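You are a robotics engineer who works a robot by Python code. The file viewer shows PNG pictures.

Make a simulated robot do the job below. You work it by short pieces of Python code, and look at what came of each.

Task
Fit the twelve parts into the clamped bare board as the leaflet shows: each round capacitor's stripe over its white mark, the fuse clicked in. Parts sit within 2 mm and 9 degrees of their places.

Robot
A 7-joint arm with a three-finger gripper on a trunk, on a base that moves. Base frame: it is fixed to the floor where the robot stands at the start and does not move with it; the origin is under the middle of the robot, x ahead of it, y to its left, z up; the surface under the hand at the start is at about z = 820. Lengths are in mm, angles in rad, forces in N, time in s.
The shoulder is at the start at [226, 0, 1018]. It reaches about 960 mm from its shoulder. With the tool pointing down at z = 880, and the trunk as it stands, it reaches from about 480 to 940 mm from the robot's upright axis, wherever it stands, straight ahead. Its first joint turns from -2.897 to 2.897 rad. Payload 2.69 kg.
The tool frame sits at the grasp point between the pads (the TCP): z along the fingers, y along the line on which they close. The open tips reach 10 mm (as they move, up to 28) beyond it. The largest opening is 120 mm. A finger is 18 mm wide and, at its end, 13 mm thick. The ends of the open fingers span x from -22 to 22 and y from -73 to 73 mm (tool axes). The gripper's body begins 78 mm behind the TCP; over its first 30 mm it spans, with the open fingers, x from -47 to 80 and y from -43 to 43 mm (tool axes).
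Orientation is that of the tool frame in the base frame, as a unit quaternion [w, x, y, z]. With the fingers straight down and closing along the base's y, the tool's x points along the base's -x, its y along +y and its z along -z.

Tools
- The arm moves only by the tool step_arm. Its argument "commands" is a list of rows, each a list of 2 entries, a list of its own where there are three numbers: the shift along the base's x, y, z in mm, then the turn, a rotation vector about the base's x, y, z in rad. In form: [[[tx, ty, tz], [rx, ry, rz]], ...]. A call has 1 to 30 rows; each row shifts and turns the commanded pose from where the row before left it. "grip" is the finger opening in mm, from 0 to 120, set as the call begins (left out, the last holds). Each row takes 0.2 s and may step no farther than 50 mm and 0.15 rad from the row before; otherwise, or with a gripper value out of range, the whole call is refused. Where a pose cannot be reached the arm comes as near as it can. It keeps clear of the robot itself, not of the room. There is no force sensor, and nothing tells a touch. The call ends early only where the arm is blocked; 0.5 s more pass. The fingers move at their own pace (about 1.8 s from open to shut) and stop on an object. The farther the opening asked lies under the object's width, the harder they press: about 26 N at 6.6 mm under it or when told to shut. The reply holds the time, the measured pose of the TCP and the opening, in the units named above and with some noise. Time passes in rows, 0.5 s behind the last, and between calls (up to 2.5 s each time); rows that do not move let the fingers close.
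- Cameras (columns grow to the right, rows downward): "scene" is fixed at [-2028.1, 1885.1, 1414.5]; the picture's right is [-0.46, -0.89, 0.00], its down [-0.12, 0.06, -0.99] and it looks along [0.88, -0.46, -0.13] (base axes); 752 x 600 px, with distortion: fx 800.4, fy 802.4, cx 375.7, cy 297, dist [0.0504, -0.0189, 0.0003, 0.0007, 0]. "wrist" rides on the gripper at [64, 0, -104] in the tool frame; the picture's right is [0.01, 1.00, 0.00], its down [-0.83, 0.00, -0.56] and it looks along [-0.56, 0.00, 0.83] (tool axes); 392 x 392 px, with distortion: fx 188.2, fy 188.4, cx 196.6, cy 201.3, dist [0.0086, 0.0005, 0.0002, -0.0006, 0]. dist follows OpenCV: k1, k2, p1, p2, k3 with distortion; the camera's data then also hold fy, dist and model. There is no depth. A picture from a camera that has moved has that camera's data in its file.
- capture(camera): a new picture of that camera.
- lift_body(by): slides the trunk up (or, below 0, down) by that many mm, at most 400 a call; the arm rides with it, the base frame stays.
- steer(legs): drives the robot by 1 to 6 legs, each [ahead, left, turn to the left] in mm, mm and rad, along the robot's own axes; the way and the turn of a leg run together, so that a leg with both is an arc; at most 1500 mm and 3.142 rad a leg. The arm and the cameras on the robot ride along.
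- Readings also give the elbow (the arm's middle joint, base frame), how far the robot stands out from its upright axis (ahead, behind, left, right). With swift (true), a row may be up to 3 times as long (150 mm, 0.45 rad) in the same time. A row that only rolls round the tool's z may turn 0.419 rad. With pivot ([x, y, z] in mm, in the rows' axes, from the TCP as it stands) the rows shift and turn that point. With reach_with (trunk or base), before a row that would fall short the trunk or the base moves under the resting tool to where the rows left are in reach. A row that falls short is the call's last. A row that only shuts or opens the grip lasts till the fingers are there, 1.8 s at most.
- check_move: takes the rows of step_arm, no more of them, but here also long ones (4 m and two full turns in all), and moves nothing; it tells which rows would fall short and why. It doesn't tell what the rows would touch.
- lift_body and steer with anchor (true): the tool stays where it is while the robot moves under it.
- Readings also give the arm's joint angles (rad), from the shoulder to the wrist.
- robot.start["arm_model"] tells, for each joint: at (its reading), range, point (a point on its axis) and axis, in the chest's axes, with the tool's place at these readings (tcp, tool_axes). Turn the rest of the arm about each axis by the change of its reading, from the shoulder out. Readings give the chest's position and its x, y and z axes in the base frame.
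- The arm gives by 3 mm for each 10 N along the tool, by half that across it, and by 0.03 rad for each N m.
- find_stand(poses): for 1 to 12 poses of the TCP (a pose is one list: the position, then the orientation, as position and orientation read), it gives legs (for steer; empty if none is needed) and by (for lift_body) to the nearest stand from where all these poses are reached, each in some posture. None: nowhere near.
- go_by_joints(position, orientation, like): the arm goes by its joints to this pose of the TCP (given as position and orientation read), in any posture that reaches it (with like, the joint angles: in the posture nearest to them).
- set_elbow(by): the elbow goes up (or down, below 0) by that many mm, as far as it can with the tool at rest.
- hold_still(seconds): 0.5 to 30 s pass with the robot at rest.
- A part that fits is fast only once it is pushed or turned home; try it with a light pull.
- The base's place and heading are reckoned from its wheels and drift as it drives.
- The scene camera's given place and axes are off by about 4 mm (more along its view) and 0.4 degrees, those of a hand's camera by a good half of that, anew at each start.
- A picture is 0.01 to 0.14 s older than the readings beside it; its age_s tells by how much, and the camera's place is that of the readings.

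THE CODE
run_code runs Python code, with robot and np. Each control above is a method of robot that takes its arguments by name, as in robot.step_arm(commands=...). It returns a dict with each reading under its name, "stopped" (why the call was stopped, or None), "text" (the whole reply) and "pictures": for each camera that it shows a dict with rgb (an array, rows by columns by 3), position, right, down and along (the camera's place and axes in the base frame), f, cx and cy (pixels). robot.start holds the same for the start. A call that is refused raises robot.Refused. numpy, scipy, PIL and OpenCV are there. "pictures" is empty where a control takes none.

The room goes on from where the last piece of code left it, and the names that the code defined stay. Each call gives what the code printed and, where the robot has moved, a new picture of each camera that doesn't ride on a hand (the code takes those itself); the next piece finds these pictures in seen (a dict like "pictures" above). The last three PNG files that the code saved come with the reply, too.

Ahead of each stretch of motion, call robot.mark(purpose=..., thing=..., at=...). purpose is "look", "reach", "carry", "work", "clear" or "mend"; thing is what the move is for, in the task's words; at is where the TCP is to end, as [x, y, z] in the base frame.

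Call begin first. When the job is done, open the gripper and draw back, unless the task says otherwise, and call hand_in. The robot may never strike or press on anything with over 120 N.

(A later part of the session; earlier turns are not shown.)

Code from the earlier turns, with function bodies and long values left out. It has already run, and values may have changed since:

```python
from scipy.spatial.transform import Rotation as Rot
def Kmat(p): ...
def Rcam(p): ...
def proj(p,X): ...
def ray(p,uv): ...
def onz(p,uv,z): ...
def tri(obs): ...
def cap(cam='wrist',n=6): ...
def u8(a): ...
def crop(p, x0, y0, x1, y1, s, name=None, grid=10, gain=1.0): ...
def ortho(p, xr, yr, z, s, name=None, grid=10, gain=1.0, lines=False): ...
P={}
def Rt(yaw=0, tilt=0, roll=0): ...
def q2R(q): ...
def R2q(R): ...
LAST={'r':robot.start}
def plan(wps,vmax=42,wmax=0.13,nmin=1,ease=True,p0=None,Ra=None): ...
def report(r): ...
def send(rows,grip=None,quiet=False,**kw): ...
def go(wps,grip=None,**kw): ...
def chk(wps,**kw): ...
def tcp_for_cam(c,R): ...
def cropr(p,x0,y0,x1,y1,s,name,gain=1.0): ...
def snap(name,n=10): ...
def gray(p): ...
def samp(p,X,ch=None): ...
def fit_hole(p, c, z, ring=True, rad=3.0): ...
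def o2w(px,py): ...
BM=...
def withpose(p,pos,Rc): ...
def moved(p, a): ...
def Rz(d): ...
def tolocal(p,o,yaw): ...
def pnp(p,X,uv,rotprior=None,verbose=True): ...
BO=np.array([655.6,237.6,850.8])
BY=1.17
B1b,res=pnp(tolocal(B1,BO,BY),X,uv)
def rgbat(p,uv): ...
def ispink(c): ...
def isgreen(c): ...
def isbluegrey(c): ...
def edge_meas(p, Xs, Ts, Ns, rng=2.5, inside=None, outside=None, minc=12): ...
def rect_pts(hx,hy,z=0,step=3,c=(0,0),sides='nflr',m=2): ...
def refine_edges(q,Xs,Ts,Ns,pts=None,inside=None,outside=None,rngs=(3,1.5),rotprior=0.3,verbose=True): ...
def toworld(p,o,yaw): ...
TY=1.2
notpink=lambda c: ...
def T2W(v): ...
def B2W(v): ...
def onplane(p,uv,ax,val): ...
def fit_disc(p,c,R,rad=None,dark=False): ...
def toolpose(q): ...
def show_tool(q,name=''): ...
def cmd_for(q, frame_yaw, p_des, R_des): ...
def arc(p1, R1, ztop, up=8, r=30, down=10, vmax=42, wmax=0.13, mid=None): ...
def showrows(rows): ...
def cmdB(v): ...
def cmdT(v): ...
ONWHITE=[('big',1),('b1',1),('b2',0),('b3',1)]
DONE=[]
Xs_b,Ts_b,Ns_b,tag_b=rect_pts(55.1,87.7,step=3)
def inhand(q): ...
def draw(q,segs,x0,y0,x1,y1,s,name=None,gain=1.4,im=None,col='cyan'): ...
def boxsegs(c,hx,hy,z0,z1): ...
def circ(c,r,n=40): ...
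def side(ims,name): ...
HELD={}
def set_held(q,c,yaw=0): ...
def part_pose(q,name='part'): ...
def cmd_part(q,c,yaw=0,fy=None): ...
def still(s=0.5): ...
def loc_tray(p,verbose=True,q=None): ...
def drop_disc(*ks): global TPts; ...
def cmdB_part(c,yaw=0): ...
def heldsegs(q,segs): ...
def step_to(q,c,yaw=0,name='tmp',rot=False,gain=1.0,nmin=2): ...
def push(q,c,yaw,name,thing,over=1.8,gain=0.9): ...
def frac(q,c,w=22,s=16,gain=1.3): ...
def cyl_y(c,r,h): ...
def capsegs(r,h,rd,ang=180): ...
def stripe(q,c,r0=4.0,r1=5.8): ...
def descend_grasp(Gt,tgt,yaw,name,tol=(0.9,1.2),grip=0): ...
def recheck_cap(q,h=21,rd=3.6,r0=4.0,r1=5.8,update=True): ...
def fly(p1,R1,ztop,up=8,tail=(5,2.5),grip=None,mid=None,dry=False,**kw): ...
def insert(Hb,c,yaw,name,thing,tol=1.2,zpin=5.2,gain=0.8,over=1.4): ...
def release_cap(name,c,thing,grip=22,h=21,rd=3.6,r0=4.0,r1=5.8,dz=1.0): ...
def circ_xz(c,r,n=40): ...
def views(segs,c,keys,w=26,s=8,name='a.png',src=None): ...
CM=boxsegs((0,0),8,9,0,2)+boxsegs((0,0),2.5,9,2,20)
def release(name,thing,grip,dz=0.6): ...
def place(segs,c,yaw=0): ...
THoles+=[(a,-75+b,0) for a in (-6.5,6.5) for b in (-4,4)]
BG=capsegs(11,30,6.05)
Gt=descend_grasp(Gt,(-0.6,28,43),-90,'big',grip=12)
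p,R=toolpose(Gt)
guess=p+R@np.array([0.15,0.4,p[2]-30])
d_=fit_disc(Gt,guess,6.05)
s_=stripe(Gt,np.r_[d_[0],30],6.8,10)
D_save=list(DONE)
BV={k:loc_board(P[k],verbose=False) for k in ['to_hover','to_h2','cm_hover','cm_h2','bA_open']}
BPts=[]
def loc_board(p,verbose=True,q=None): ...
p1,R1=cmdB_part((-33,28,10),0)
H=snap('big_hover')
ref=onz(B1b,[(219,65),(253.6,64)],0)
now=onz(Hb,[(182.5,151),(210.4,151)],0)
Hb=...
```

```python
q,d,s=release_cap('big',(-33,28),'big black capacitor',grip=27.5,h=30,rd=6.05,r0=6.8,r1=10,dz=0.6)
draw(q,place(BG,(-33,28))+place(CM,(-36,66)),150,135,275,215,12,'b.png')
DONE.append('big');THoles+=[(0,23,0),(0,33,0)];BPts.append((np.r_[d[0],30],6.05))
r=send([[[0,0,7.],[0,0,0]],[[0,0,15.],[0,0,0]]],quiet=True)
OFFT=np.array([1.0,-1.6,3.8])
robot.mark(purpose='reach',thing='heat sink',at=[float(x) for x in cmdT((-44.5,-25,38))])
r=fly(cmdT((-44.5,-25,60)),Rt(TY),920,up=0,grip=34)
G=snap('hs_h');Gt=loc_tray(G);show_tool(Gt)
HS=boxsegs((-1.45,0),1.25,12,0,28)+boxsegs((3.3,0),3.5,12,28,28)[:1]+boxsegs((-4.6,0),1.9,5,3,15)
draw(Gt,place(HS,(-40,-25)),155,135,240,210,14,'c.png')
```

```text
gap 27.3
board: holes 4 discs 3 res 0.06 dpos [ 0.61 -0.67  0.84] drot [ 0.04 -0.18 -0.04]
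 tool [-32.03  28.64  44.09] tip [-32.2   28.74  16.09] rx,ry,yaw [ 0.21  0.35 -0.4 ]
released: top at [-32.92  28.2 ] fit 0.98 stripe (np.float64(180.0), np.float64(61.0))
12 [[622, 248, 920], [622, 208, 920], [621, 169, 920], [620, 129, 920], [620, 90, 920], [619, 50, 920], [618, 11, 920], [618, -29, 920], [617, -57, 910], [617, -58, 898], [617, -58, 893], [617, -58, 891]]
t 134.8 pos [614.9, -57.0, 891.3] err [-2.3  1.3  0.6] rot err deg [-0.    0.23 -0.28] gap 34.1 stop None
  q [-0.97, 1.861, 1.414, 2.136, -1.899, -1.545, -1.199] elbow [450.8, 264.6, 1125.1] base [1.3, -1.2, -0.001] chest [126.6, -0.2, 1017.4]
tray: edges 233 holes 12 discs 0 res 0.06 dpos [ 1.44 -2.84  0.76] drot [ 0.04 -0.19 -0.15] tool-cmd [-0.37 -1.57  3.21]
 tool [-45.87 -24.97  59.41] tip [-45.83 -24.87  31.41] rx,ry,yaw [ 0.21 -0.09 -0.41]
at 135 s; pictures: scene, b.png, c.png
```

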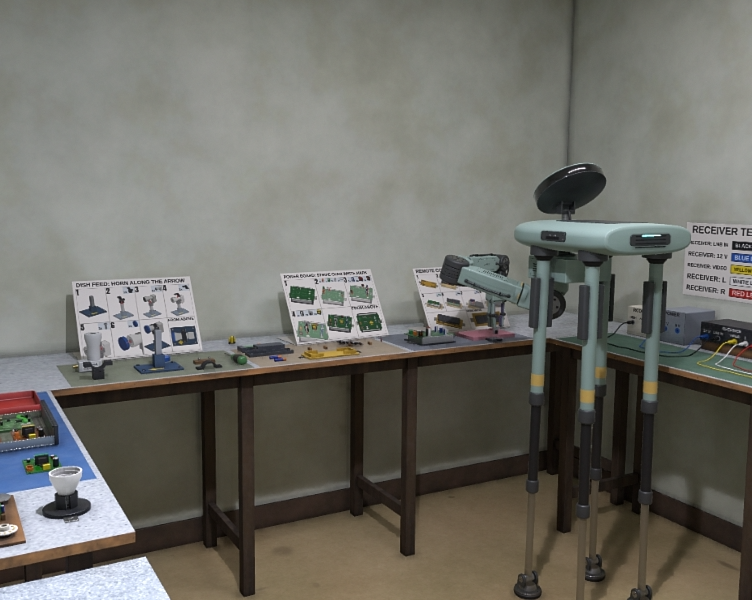

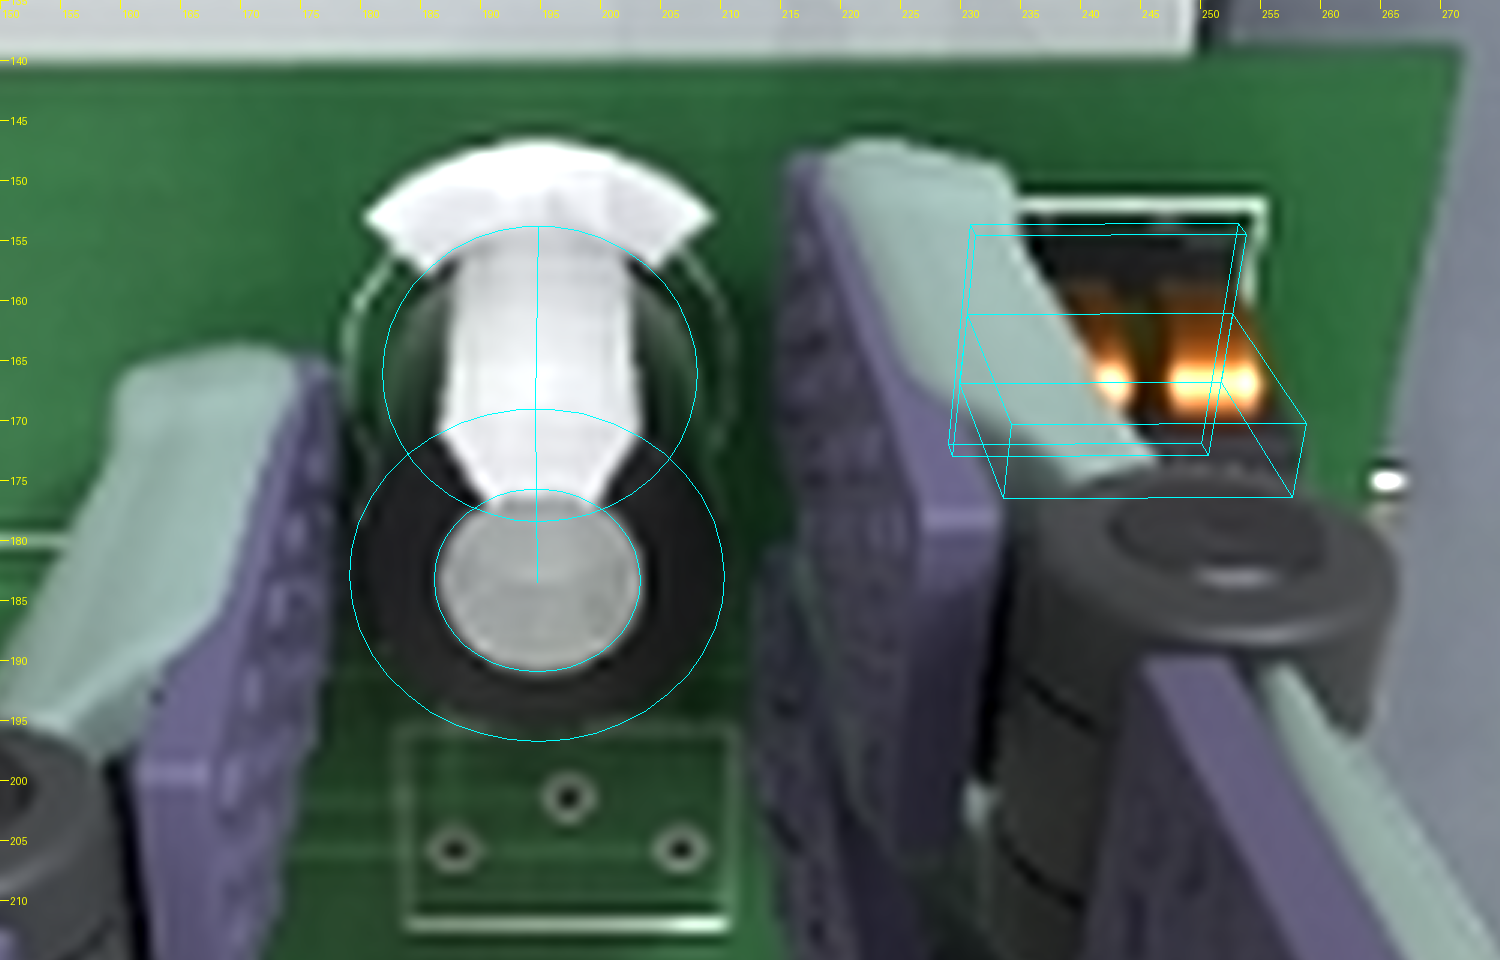

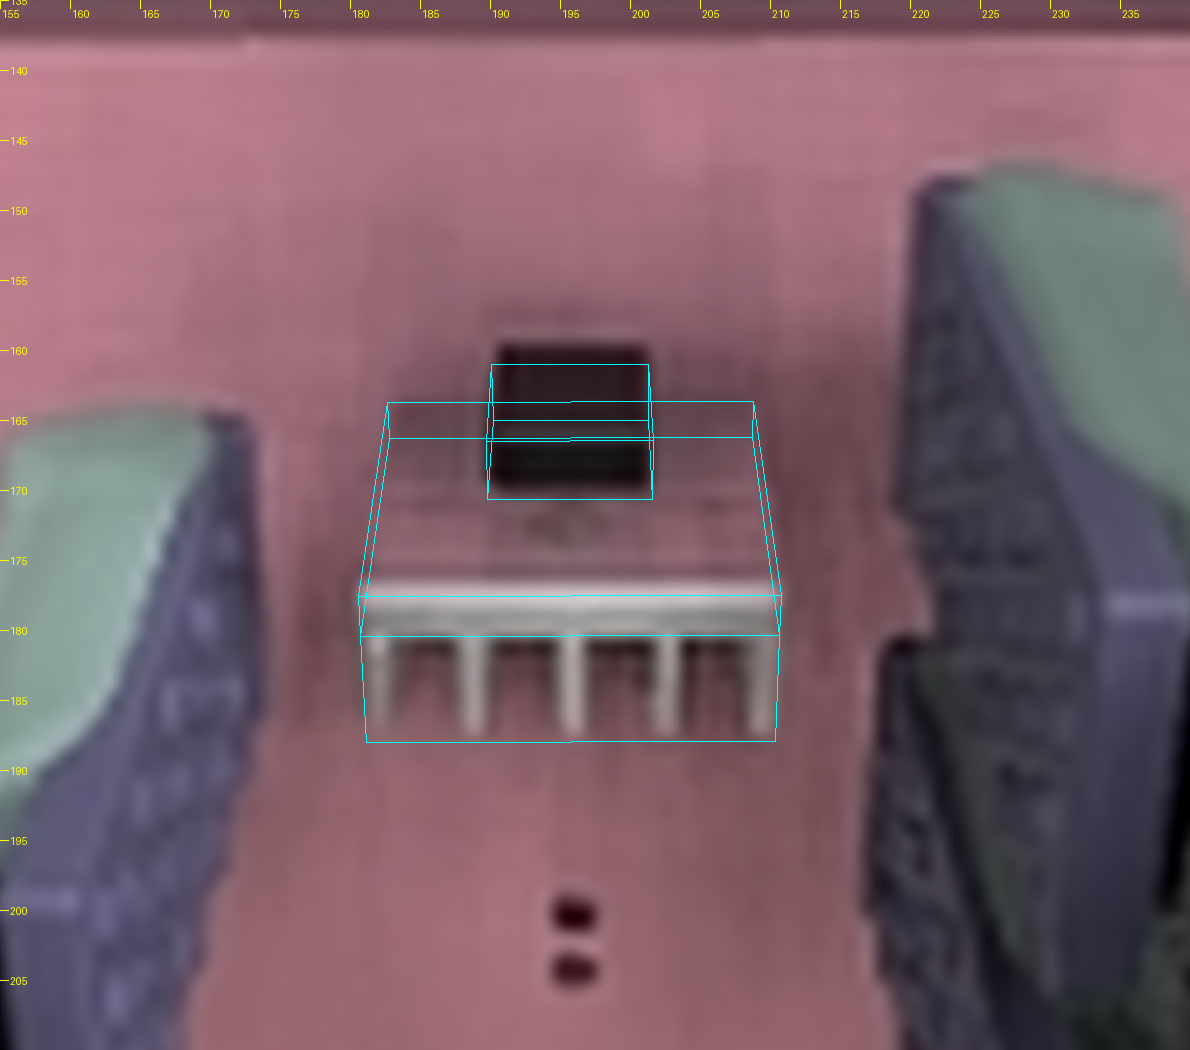

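```python
HS=boxsegs((-1.7,0),1.5,12,0,28)+boxsegs((3.15,0),3.35,12,28,28)[:1]+boxsegs((-5.2,0),2,5,2,14.5)
Gt=descend_grasp(Gt,(-44.8,-25,38),0,'hs',tol=(1.3,1.1),grip=16)
p,R=toolpose(Gt);tip=p+28*R[:,2]
side([draw(loc_tray(P['hs_pre'],verbose=False),place(HS,(-40,-25)),175,160,217,208,17,gain=1.6),draw(Gt,place(HS,(-40,tip[1])),175,160,217,208,17,gain=1.6)],'c.png')
```

```text
tray: edges 211 holes 11 discs 0 res 0.07 dpos [ 0.96 -3.58  1.43] drot [ 0.15 -0.14 -0.15] tool-cmd [-0.88 -1.5   4.  ]
pre tool [-45.3  -24.93  38.79] tip [-45.38 -25.05  10.79] rx,ry,yaw [-0.25  0.17  0.07]
t 137.3 pos [616.7, -57.0, 871.1] err [-1.6  1.4  1.8] rot err deg [-0.36  0.14 -0.23] gap 23.8 stop None
  q [-0.969, 1.831, 1.454, 2.147, -1.861, -1.52, -1.211] elbow [451.3, 263.8, 1114.2] base [1.3, -1.2, -0.001] chest [126.6, -0.2, 1017.4]
tray: edges 223 holes 11 discs 0 res 0.08 dpos [ 0.55 -2.36  1.34] drot [ 0.04 -0.13 -0.07] tool-cmd [-0.94 -1.74  4.48]
grip tool [-45.37 -25.17  39.27] tip [-45.46 -25.3   11.27] rx,ry,yaw [-0.27  0.19  0.06]
at 137 s; pictures: scene, c.png
```

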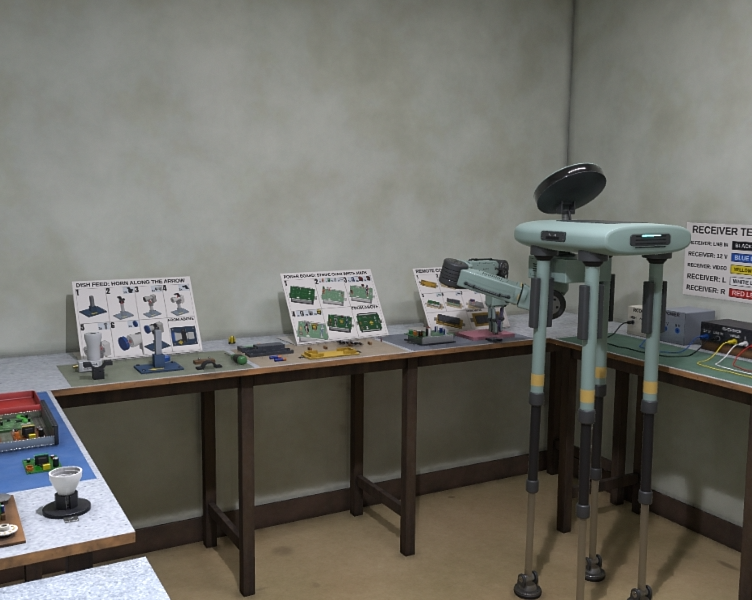

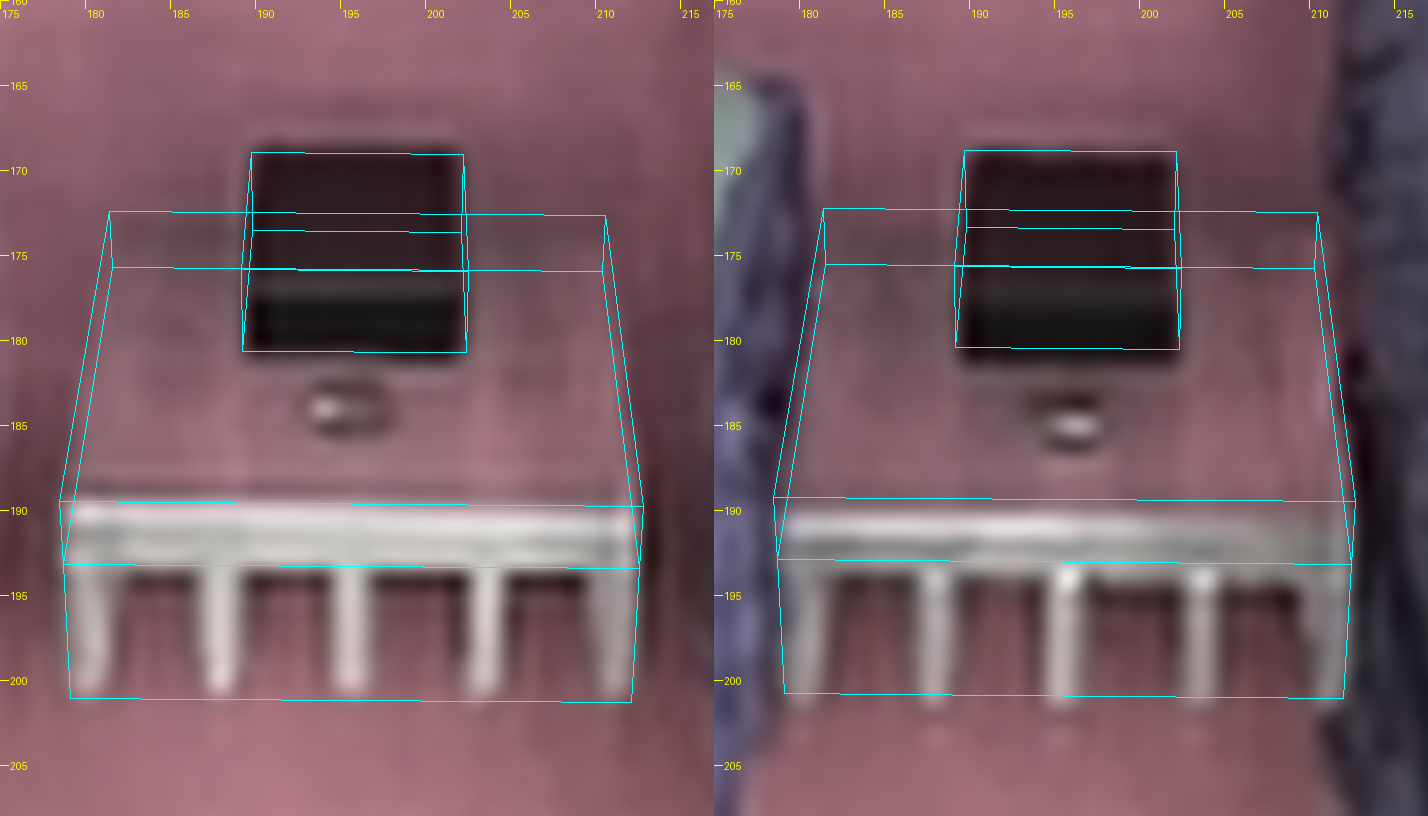

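```python
set_held(Gt,(-39.65,-25.3,0),0.1)
robot.mark(purpose='carry',thing='heat sink',at=[float(x) for x in cmdB_part((7,30,0))[0]])
r=send([[[0,0,8.],[0,0,0]],[[0,0,16.],[0,0,0]]])
G=snap('hs_up');Gt=loc_tray(G);show_tool(Gt)
draw(Gt,heldsegs(Gt,HS),165,140,230,210,16,'c.png',gain=1.6)
for h in [(-40,-34),(-40,-16),(-45,-25)]:
    r=fit_hole(Gt,h,0,ring=False,rad=2.6);print(np.round(r[0],2),round(r[2],2))
```

```text
held [-5.85  0.04 39.26]
t 138.2 pos [615.4, -57.7, 895.1] err [-2.9  0.7  1.8] rot err deg [-0.36  0.14 -0.23] gap 23.8 stop None
  q [-0.974, 1.864, 1.407, 2.128, -1.915, -1.546, -1.199] elbow [447.3, 265.4, 1129.2] base [1.3, -1.2, -0.001] chest [126.6, -0.2, 1017.2]
tray: edges 225 holes 10 discs 0 res 0.07 dpos [ 0.36 -2.78  0.55] drot [ 0.05 -0.14 -0.15] tool-cmd [-1.21 -1.56  4.64]
 tool [-45.64 -24.99  63.43] tip [-45.75 -25.11  35.43] rx,ry,yaw [-0.23  0.24  0.09]
[-39.89 -34.07] 0.92
[-39.79 -15.85] 0.91
[-44.89 -25.  ] 0.91
at 138 s; pictures: scene, c.png
```

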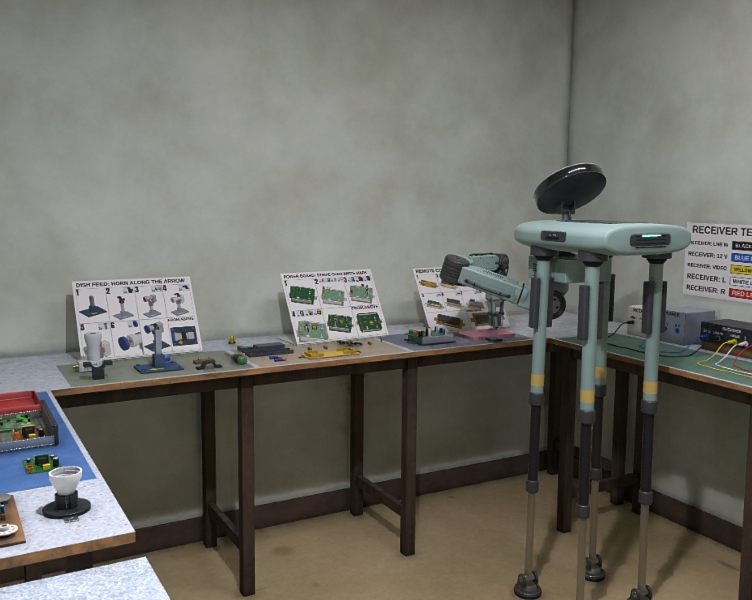

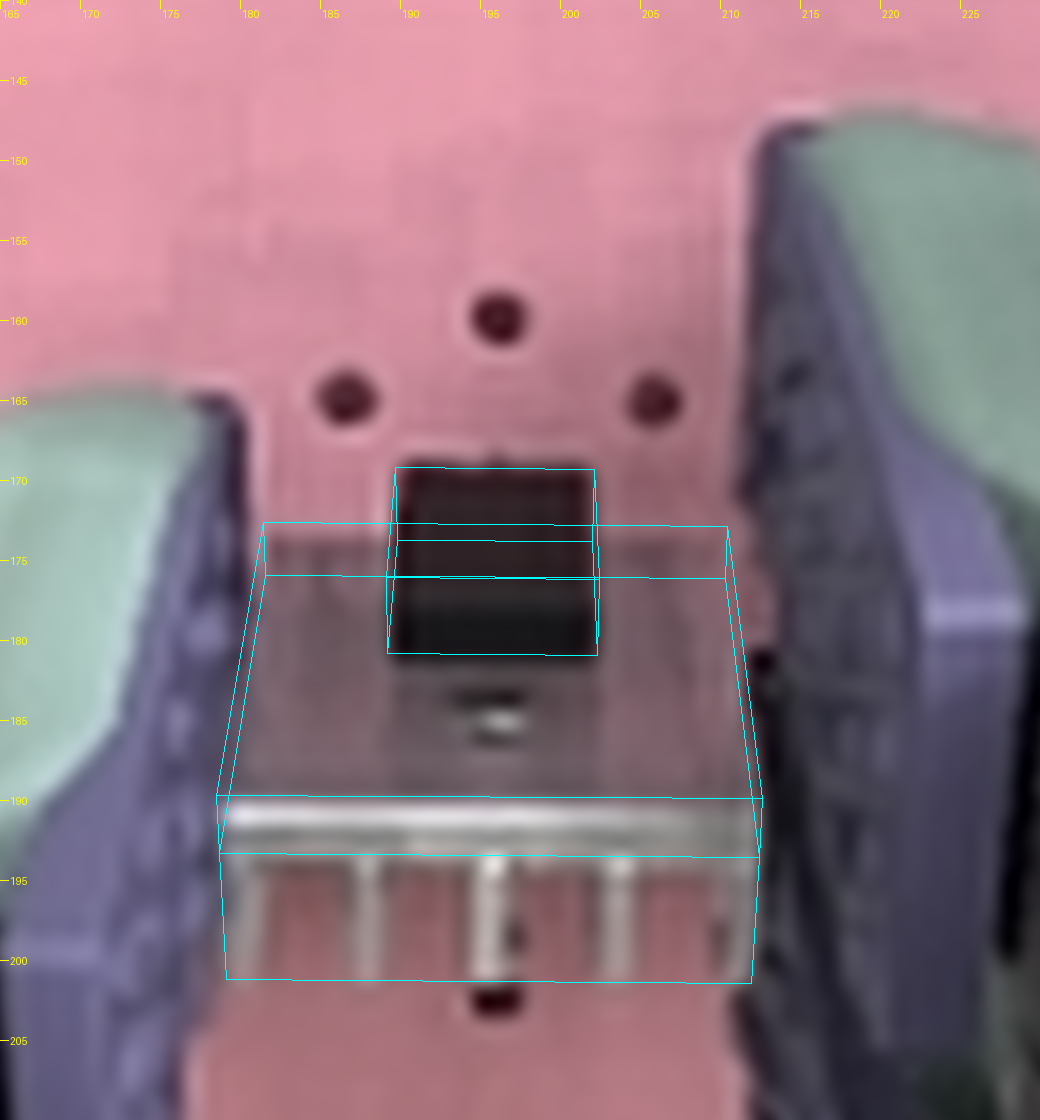

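```python
THoles+=[(-40,-34,0),(-40,-16,0),(-45,-25,0)]
OFFB=np.array([0.3,0.1,3.6])
p1,R1=cmdB_part((7,30,10),0)
r=fly(p1,R1,928,up=0,tail=(7,4,2))
H=snap('hs_hover');Hb=loc_board(H);c,Rp=part_pose(Hb)
crop(Hb,0,0,392,300,4,'a.png',grid=20,gain=1.2)
draw(Hb,heldsegs(Hb,HS)+[circ(h+(0,),2) for h in BM['hs']],160,145,235,215,14,'b.png')
```

```text
14 [[618, -58, 912], [622, -28, 928], [626, 10, 928], [631, 47, 928], [635, 85, 928], [639, 123, 928], [644, 161, 928], [648, 199, 928], [652, 237, 928], [656, 265, 920], [656, 268, 909], [656, 268, 902], [656, 268, 898], [656, 268, 896]]
t 141.3 pos [654.3, 270.6, 897.2] err [-1.7  2.9  0.7] rot err deg [-0.31  0.15 -0.21] gap 23.8 stop None
  q [-1.44, 1.714, 1.405, 1.728, -1.751, -1.714, -0.328] elbow [307.7, 347.0, 1074.7] base [1.3, -1.2, -0.001] chest [126.8, -1.0, 1019.9]
board: holes 5 discs 4 res 0.1 dpos [ 0.36 -0.87  0.5 ] drot [ 0.12 -0.22 -0.08]
part [ 6.12 30.77  9.67] rx,ry,yaw [-0.11 -0.01 -0.35] | tool-cmd [-0.59  0.99  3.27]
at 141 s; pictures: scene, a.png, b.png
```

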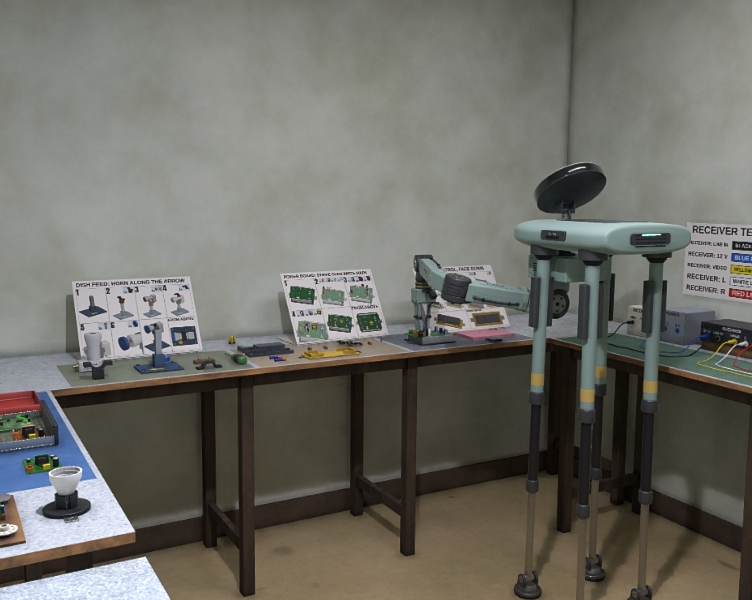

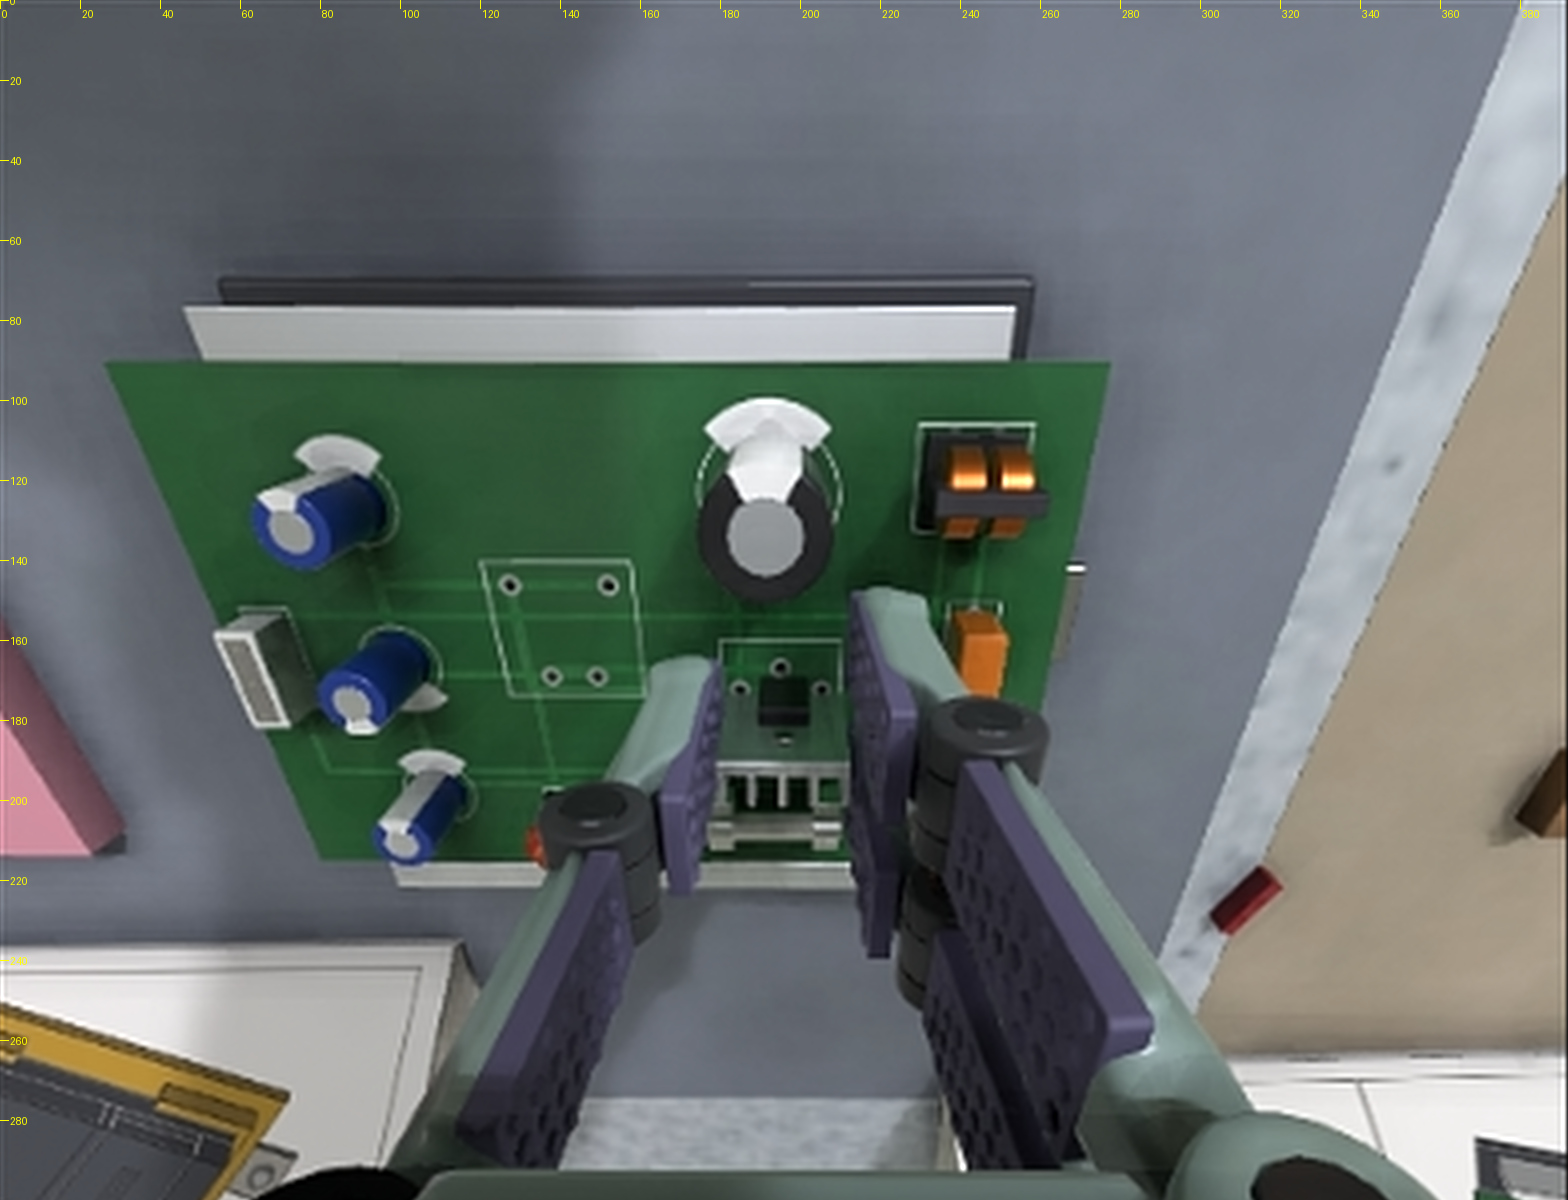

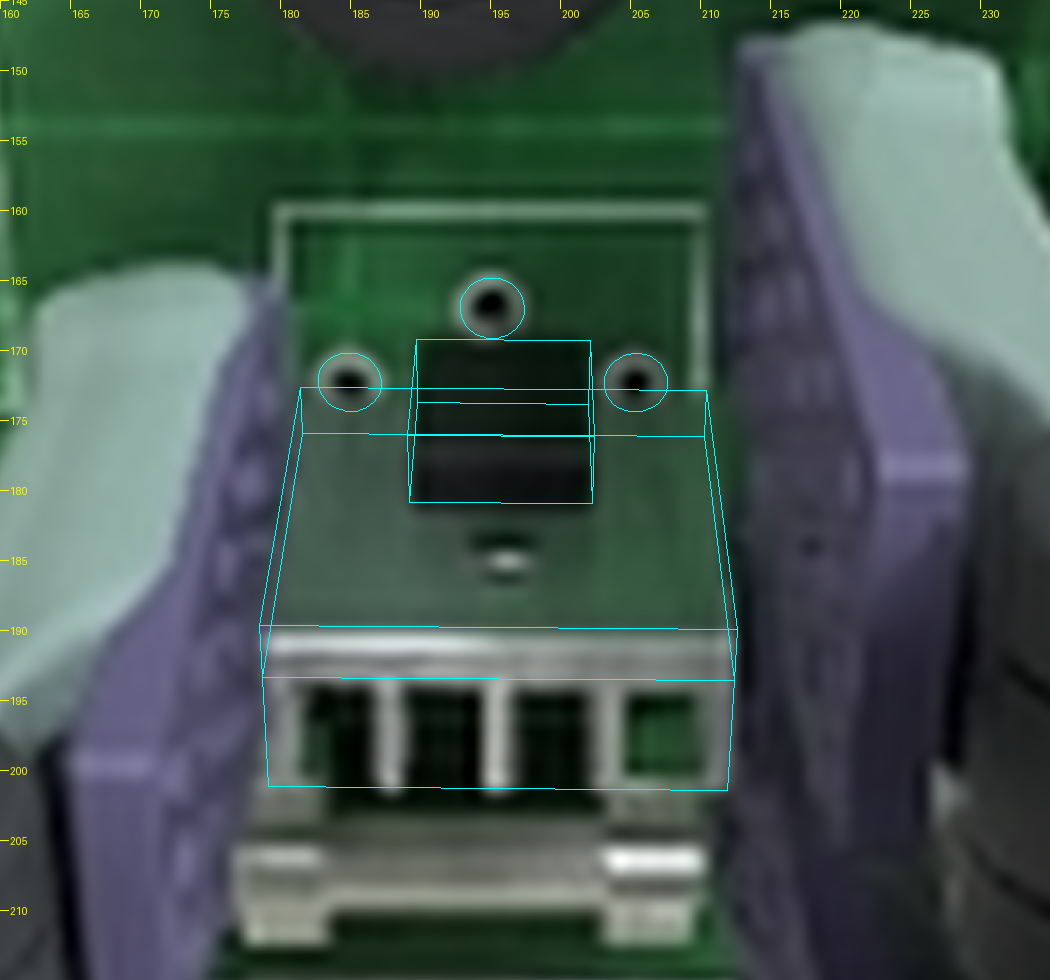

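```python
Hb=insert(Hb,(7,30),0,'hs','heat sink',over=1.3)
draw(Hb,heldsegs(Hb,HS)+[circ(h+(0,),2) for h in BM['hs']],160,145,235,215,14,'b.png')
```

```text
board: holes 5 discs 4 res 0.08 dpos [-0.38  0.48  0.37] drot [-0.   -0.2  -0.23]
part [ 7.58 30.24  5.91] rx,ry,yaw [-0.15  0.02  0.1 ] | tool-cmd [0.18 1.14 3.98]
board: holes 4 discs 4 res 0.08 dpos [ 1.1  -1.84 -0.4 ] drot [-0.02 -0.19 -0.13]
part [ 7.22 29.4  -0.89] rx,ry,yaw [-0.13  0.04  0.09] | tool-cmd [0.32 0.55 4.4 ]
at 143 s; pictures: scene, b.png
```

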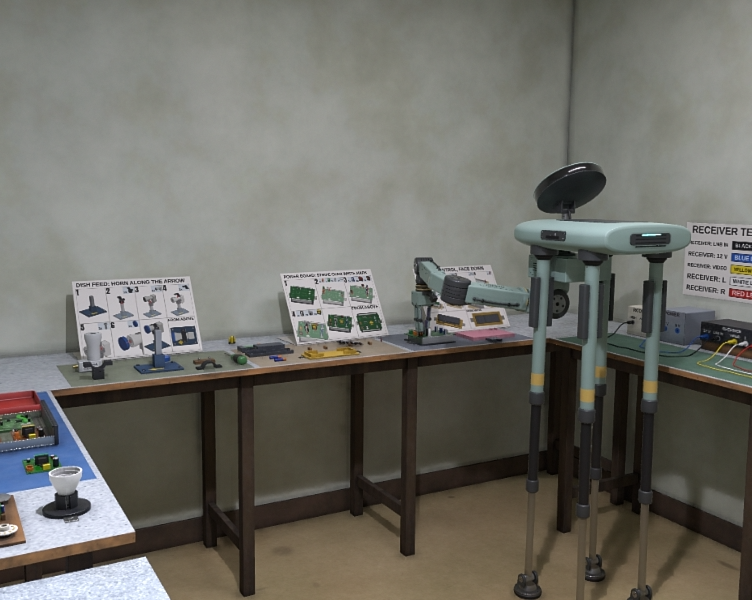

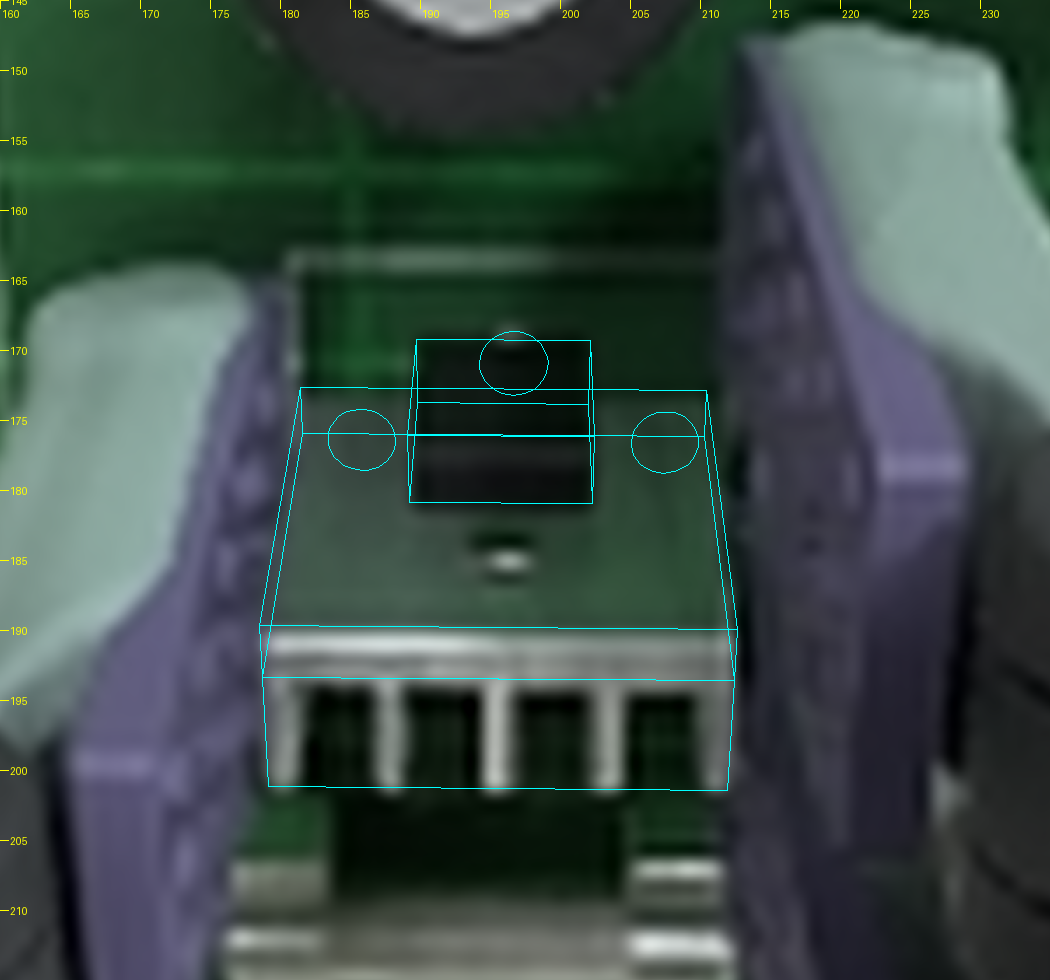

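```python
import inspect
q=release('hs','heat sink',32)
draw(q,place(HS,(7,30)),130,130,270,290,6,'a.png')
```

```text
gap 31.9
board: holes 4 discs 4 res 0.1 dpos [ 0.45 -0.73  1.  ] drot [-0.06 -0.05 -0.11]
 tool [ 1.03 28.64 38.16] tip [ 0.86 28.42 10.16] rx,ry,yaw [-0.44  0.35  0.05]
at 144 s; pictures: scene, a.png
```

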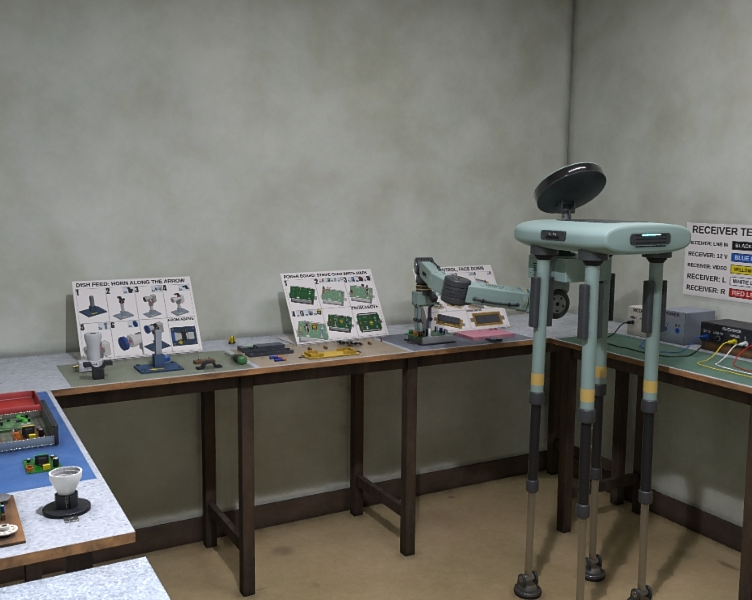

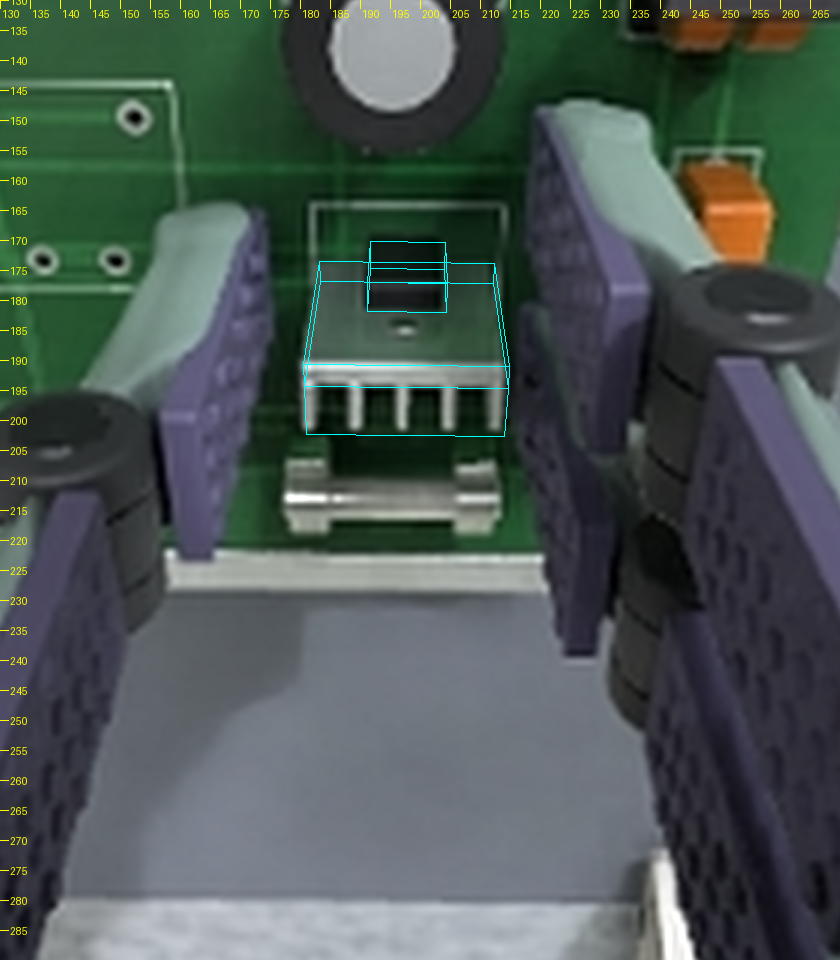

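```python
DONE.append('hs')
print(LAST['r']['text'])
print(list(P.keys()))
S=cap('scene',12); P['S2']=S
crop(S,170,300,310,390,8,'a.png',grid=10)
crop(S,215,325,255,355,24,'b.png',grid=5)
```

```text
t: 144.0
position: [655.3, 267.1, 886.8]
orientation: [-0.003, -0.012, 1.0, -0.005]
finger_gap: 31.9
joint angles: [-1.44, 1.698, 1.415, 1.74, -1.735, -1.703, -0.346]
elbow: [307.6, 347.8, 1070.5]
joints allow a turn about the tool's z of: [3.316, -2.618]
trunk travel left (down, up): [-595.0, 19.0]
robot x, y, heading: [1.3, -1.2, -0.001]
stands out: [703.0, 306.0, 412.0, 306.0]
chest position: [126.8, -1.0, 1019.9]
chest axes: [[1.0, 0.0, 0.0], [0.0, 1.0, 0.0], [0.0, 0.0, 1.0]]
['w0', 's0', 'L1', 's1', 'L2', 'B1', 'T1', 'T2', 'or_pre', 'or_grip', 'or_hover', 'or_h2', 'or_h3', 'or_h4', 'or_h5', 'or_h6', 'or_h7', 'or_press', 'or_pull', 'or_press2', 'or_pull2', 'or_set', 'or_open', 'te_h', 'te_grip', 'te_hover', 'te_h2', 'te_h3', 'te_open', 'hd_h', 'hd_grip', 'hd_hover', 'hd_h2', 'hd_h3', 'hd_open', 'fu_h', 'fu_pre', 'fu_grip', 'fu_up', 'fu_hover', 'fu_h2', 'fu_h3', 'fu_h4', 'fu_h5', 'fu_pull', 'fu_pull2', 'fu_open', 'bB_h', 'bB_pre', 'bB_grip', 'bB_hover', 'bB_h2', 'bB_h3', 'bB_open', 'bC_h', 'bC_pre', 'bC_grip', 'bC_hover', 'bC_h2', 'bC_h3', 'bC_open', 'bA_h', 'bA_pre', 'bA_grip', 'bA_hover', 'bA_h2', 'bA_h3', 'bA_open', 'to_h', 'to_pre', 'to_grip', 'to_hover', 'to_h2', 'to_h3', 'to_open', 'cm_h', 'cm_pre', 'cm_grip', 'cm_hover', 'cm_h2', 'cm_h3', 'cm_open', 'big_h', 'big_pre', 'big_grip', 'big_hover', 'big_h2', 'big_h3', 'big_open', 'hs_h', 'hs_pre', 'hs_grip', 'hs_up', 'hs_hover', 'hs_h2', 'hs_h3', 'hs_open']
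at 144 s; pictures: a.png, b.png
```

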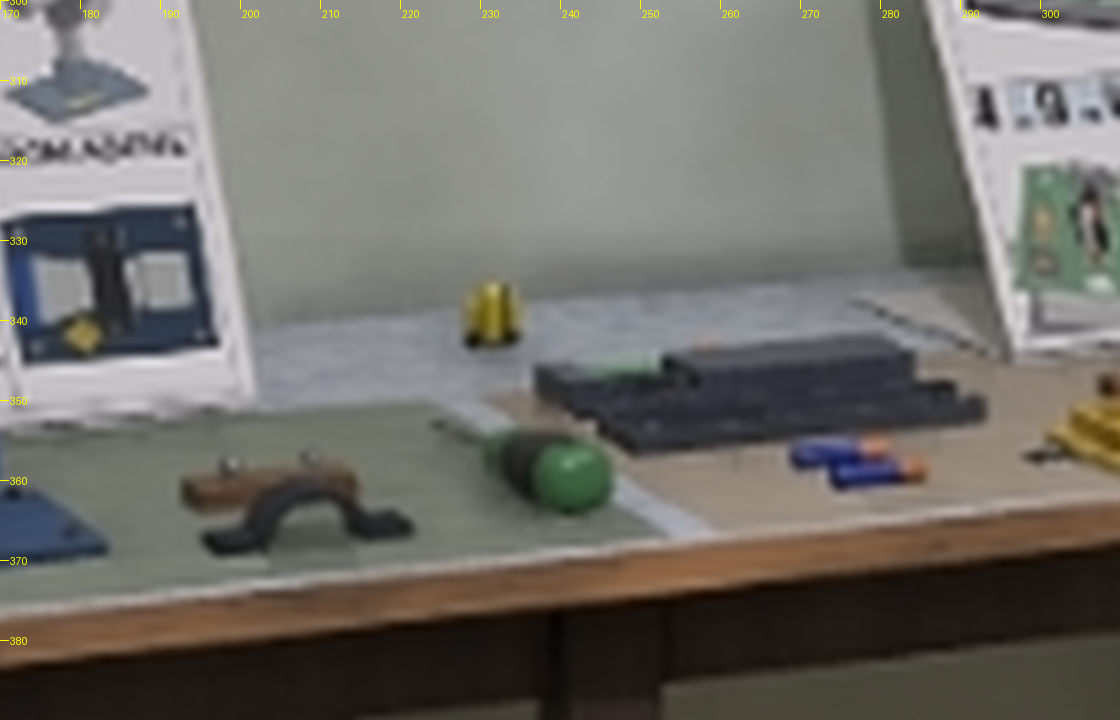

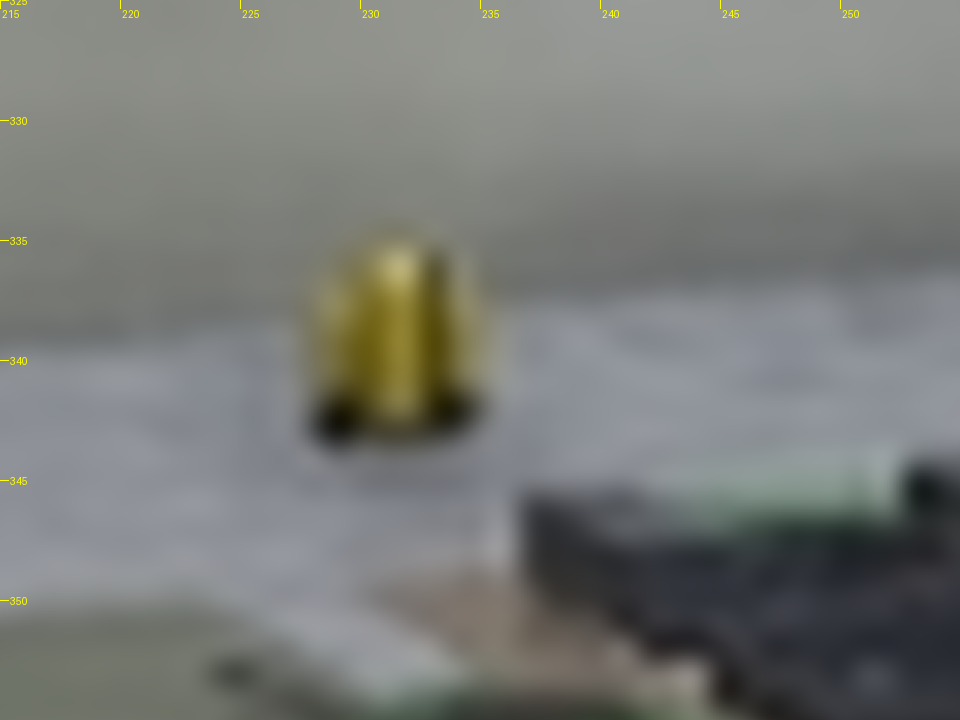

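```python
cropr(P['L1'],0,0,392,392,3,'a.png',gain=1.1)
cropr(P['L2'],0,0,392,392,3,'b.png',gain=1.1)
for n,uv in dict(tr_base=(231.5,344.5),dish_br=(202,351),dish_bl=(78,361),pw_bl=(296,345),wall1=(205,340),wall2=(280,334),front1=(170,377),front2=(310,362),rem1=(237,350),rem2=(249,356.5),rem3=(293,352)).items():
    print(n,np.round(onz(S,uv,820),0))
print(robot.start.keys())
print(robot.start['arm_model'])
```

```text
tr_base [[918. 985. 820.]]
dish_br [[ 848. 1119.  820.]]
dish_bl [[ 879. 1544.  820.]]
pw_bl [[794. 769. 820.]]
wall1 [[1056. 1050.  820.]]
wall2 [[1043.  741.  820.]]
front1 [[ 490. 1319.  820.]]
front2 [[489. 839. 820.]]
rem1 [[806. 999. 820.]]
rem2 [[674. 997. 820.]]
rem3 [[675. 828. 820.]]
dict_keys(['stopped', 'text', 't', 'position', 'orientation', 'finger_gap', 'joint angles', 'elbow', 'trunk travel left (down, up)', 'robot x, y, heading', 'stands out', 'chest position', 'chest axes', 'pictures', 'arm_model'])
{'at': [-1.75214, 1.86139, 1.08664, 1.7853, -1.98688, -1.95442, -0.1878], 'range': [[-2.86234, 2.86234], [-1.15192, 2.16421], [-2.56563, 2.56563], [0.03491, 2.56563], [-2.86234, 2.86234], [-2.00713, 2.00713], [-3.00197, 3.00197]], 'point': [[100.0, 0.0, 100.0], [100.0, 0.0, 0.0], [81.3, 101.8, 30.9], [69.3, 340.2, 118.9], [175.0, 353.0, 175.3], [398.0, 310.8, 267.0], [398.1, 310.8, 197.0]], 'axis': [[0.0, 0.0, -1.0], [0.9836, 0.1804, 0.0], [-0.1728, 0.9423, 0.2866], [0.4121, 0.3334, -0.8479], [0.9109, -0.1727, 0.3747], [-0.1862, -0.9825, -0.0002], [0.0006, 0.0001, -1.0]], 'slides': [False, False, False, False, False, False, False], 'tcp': [398.2, 310.8, 31.6], 'tool_axes': [[-1.0, -0.0004, -0.0006], [-0.0004, 1.0, 0.0001], [0.0006, 0.0001, -1.0]]}
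at 144 s; pictures: a.png, b.png
```

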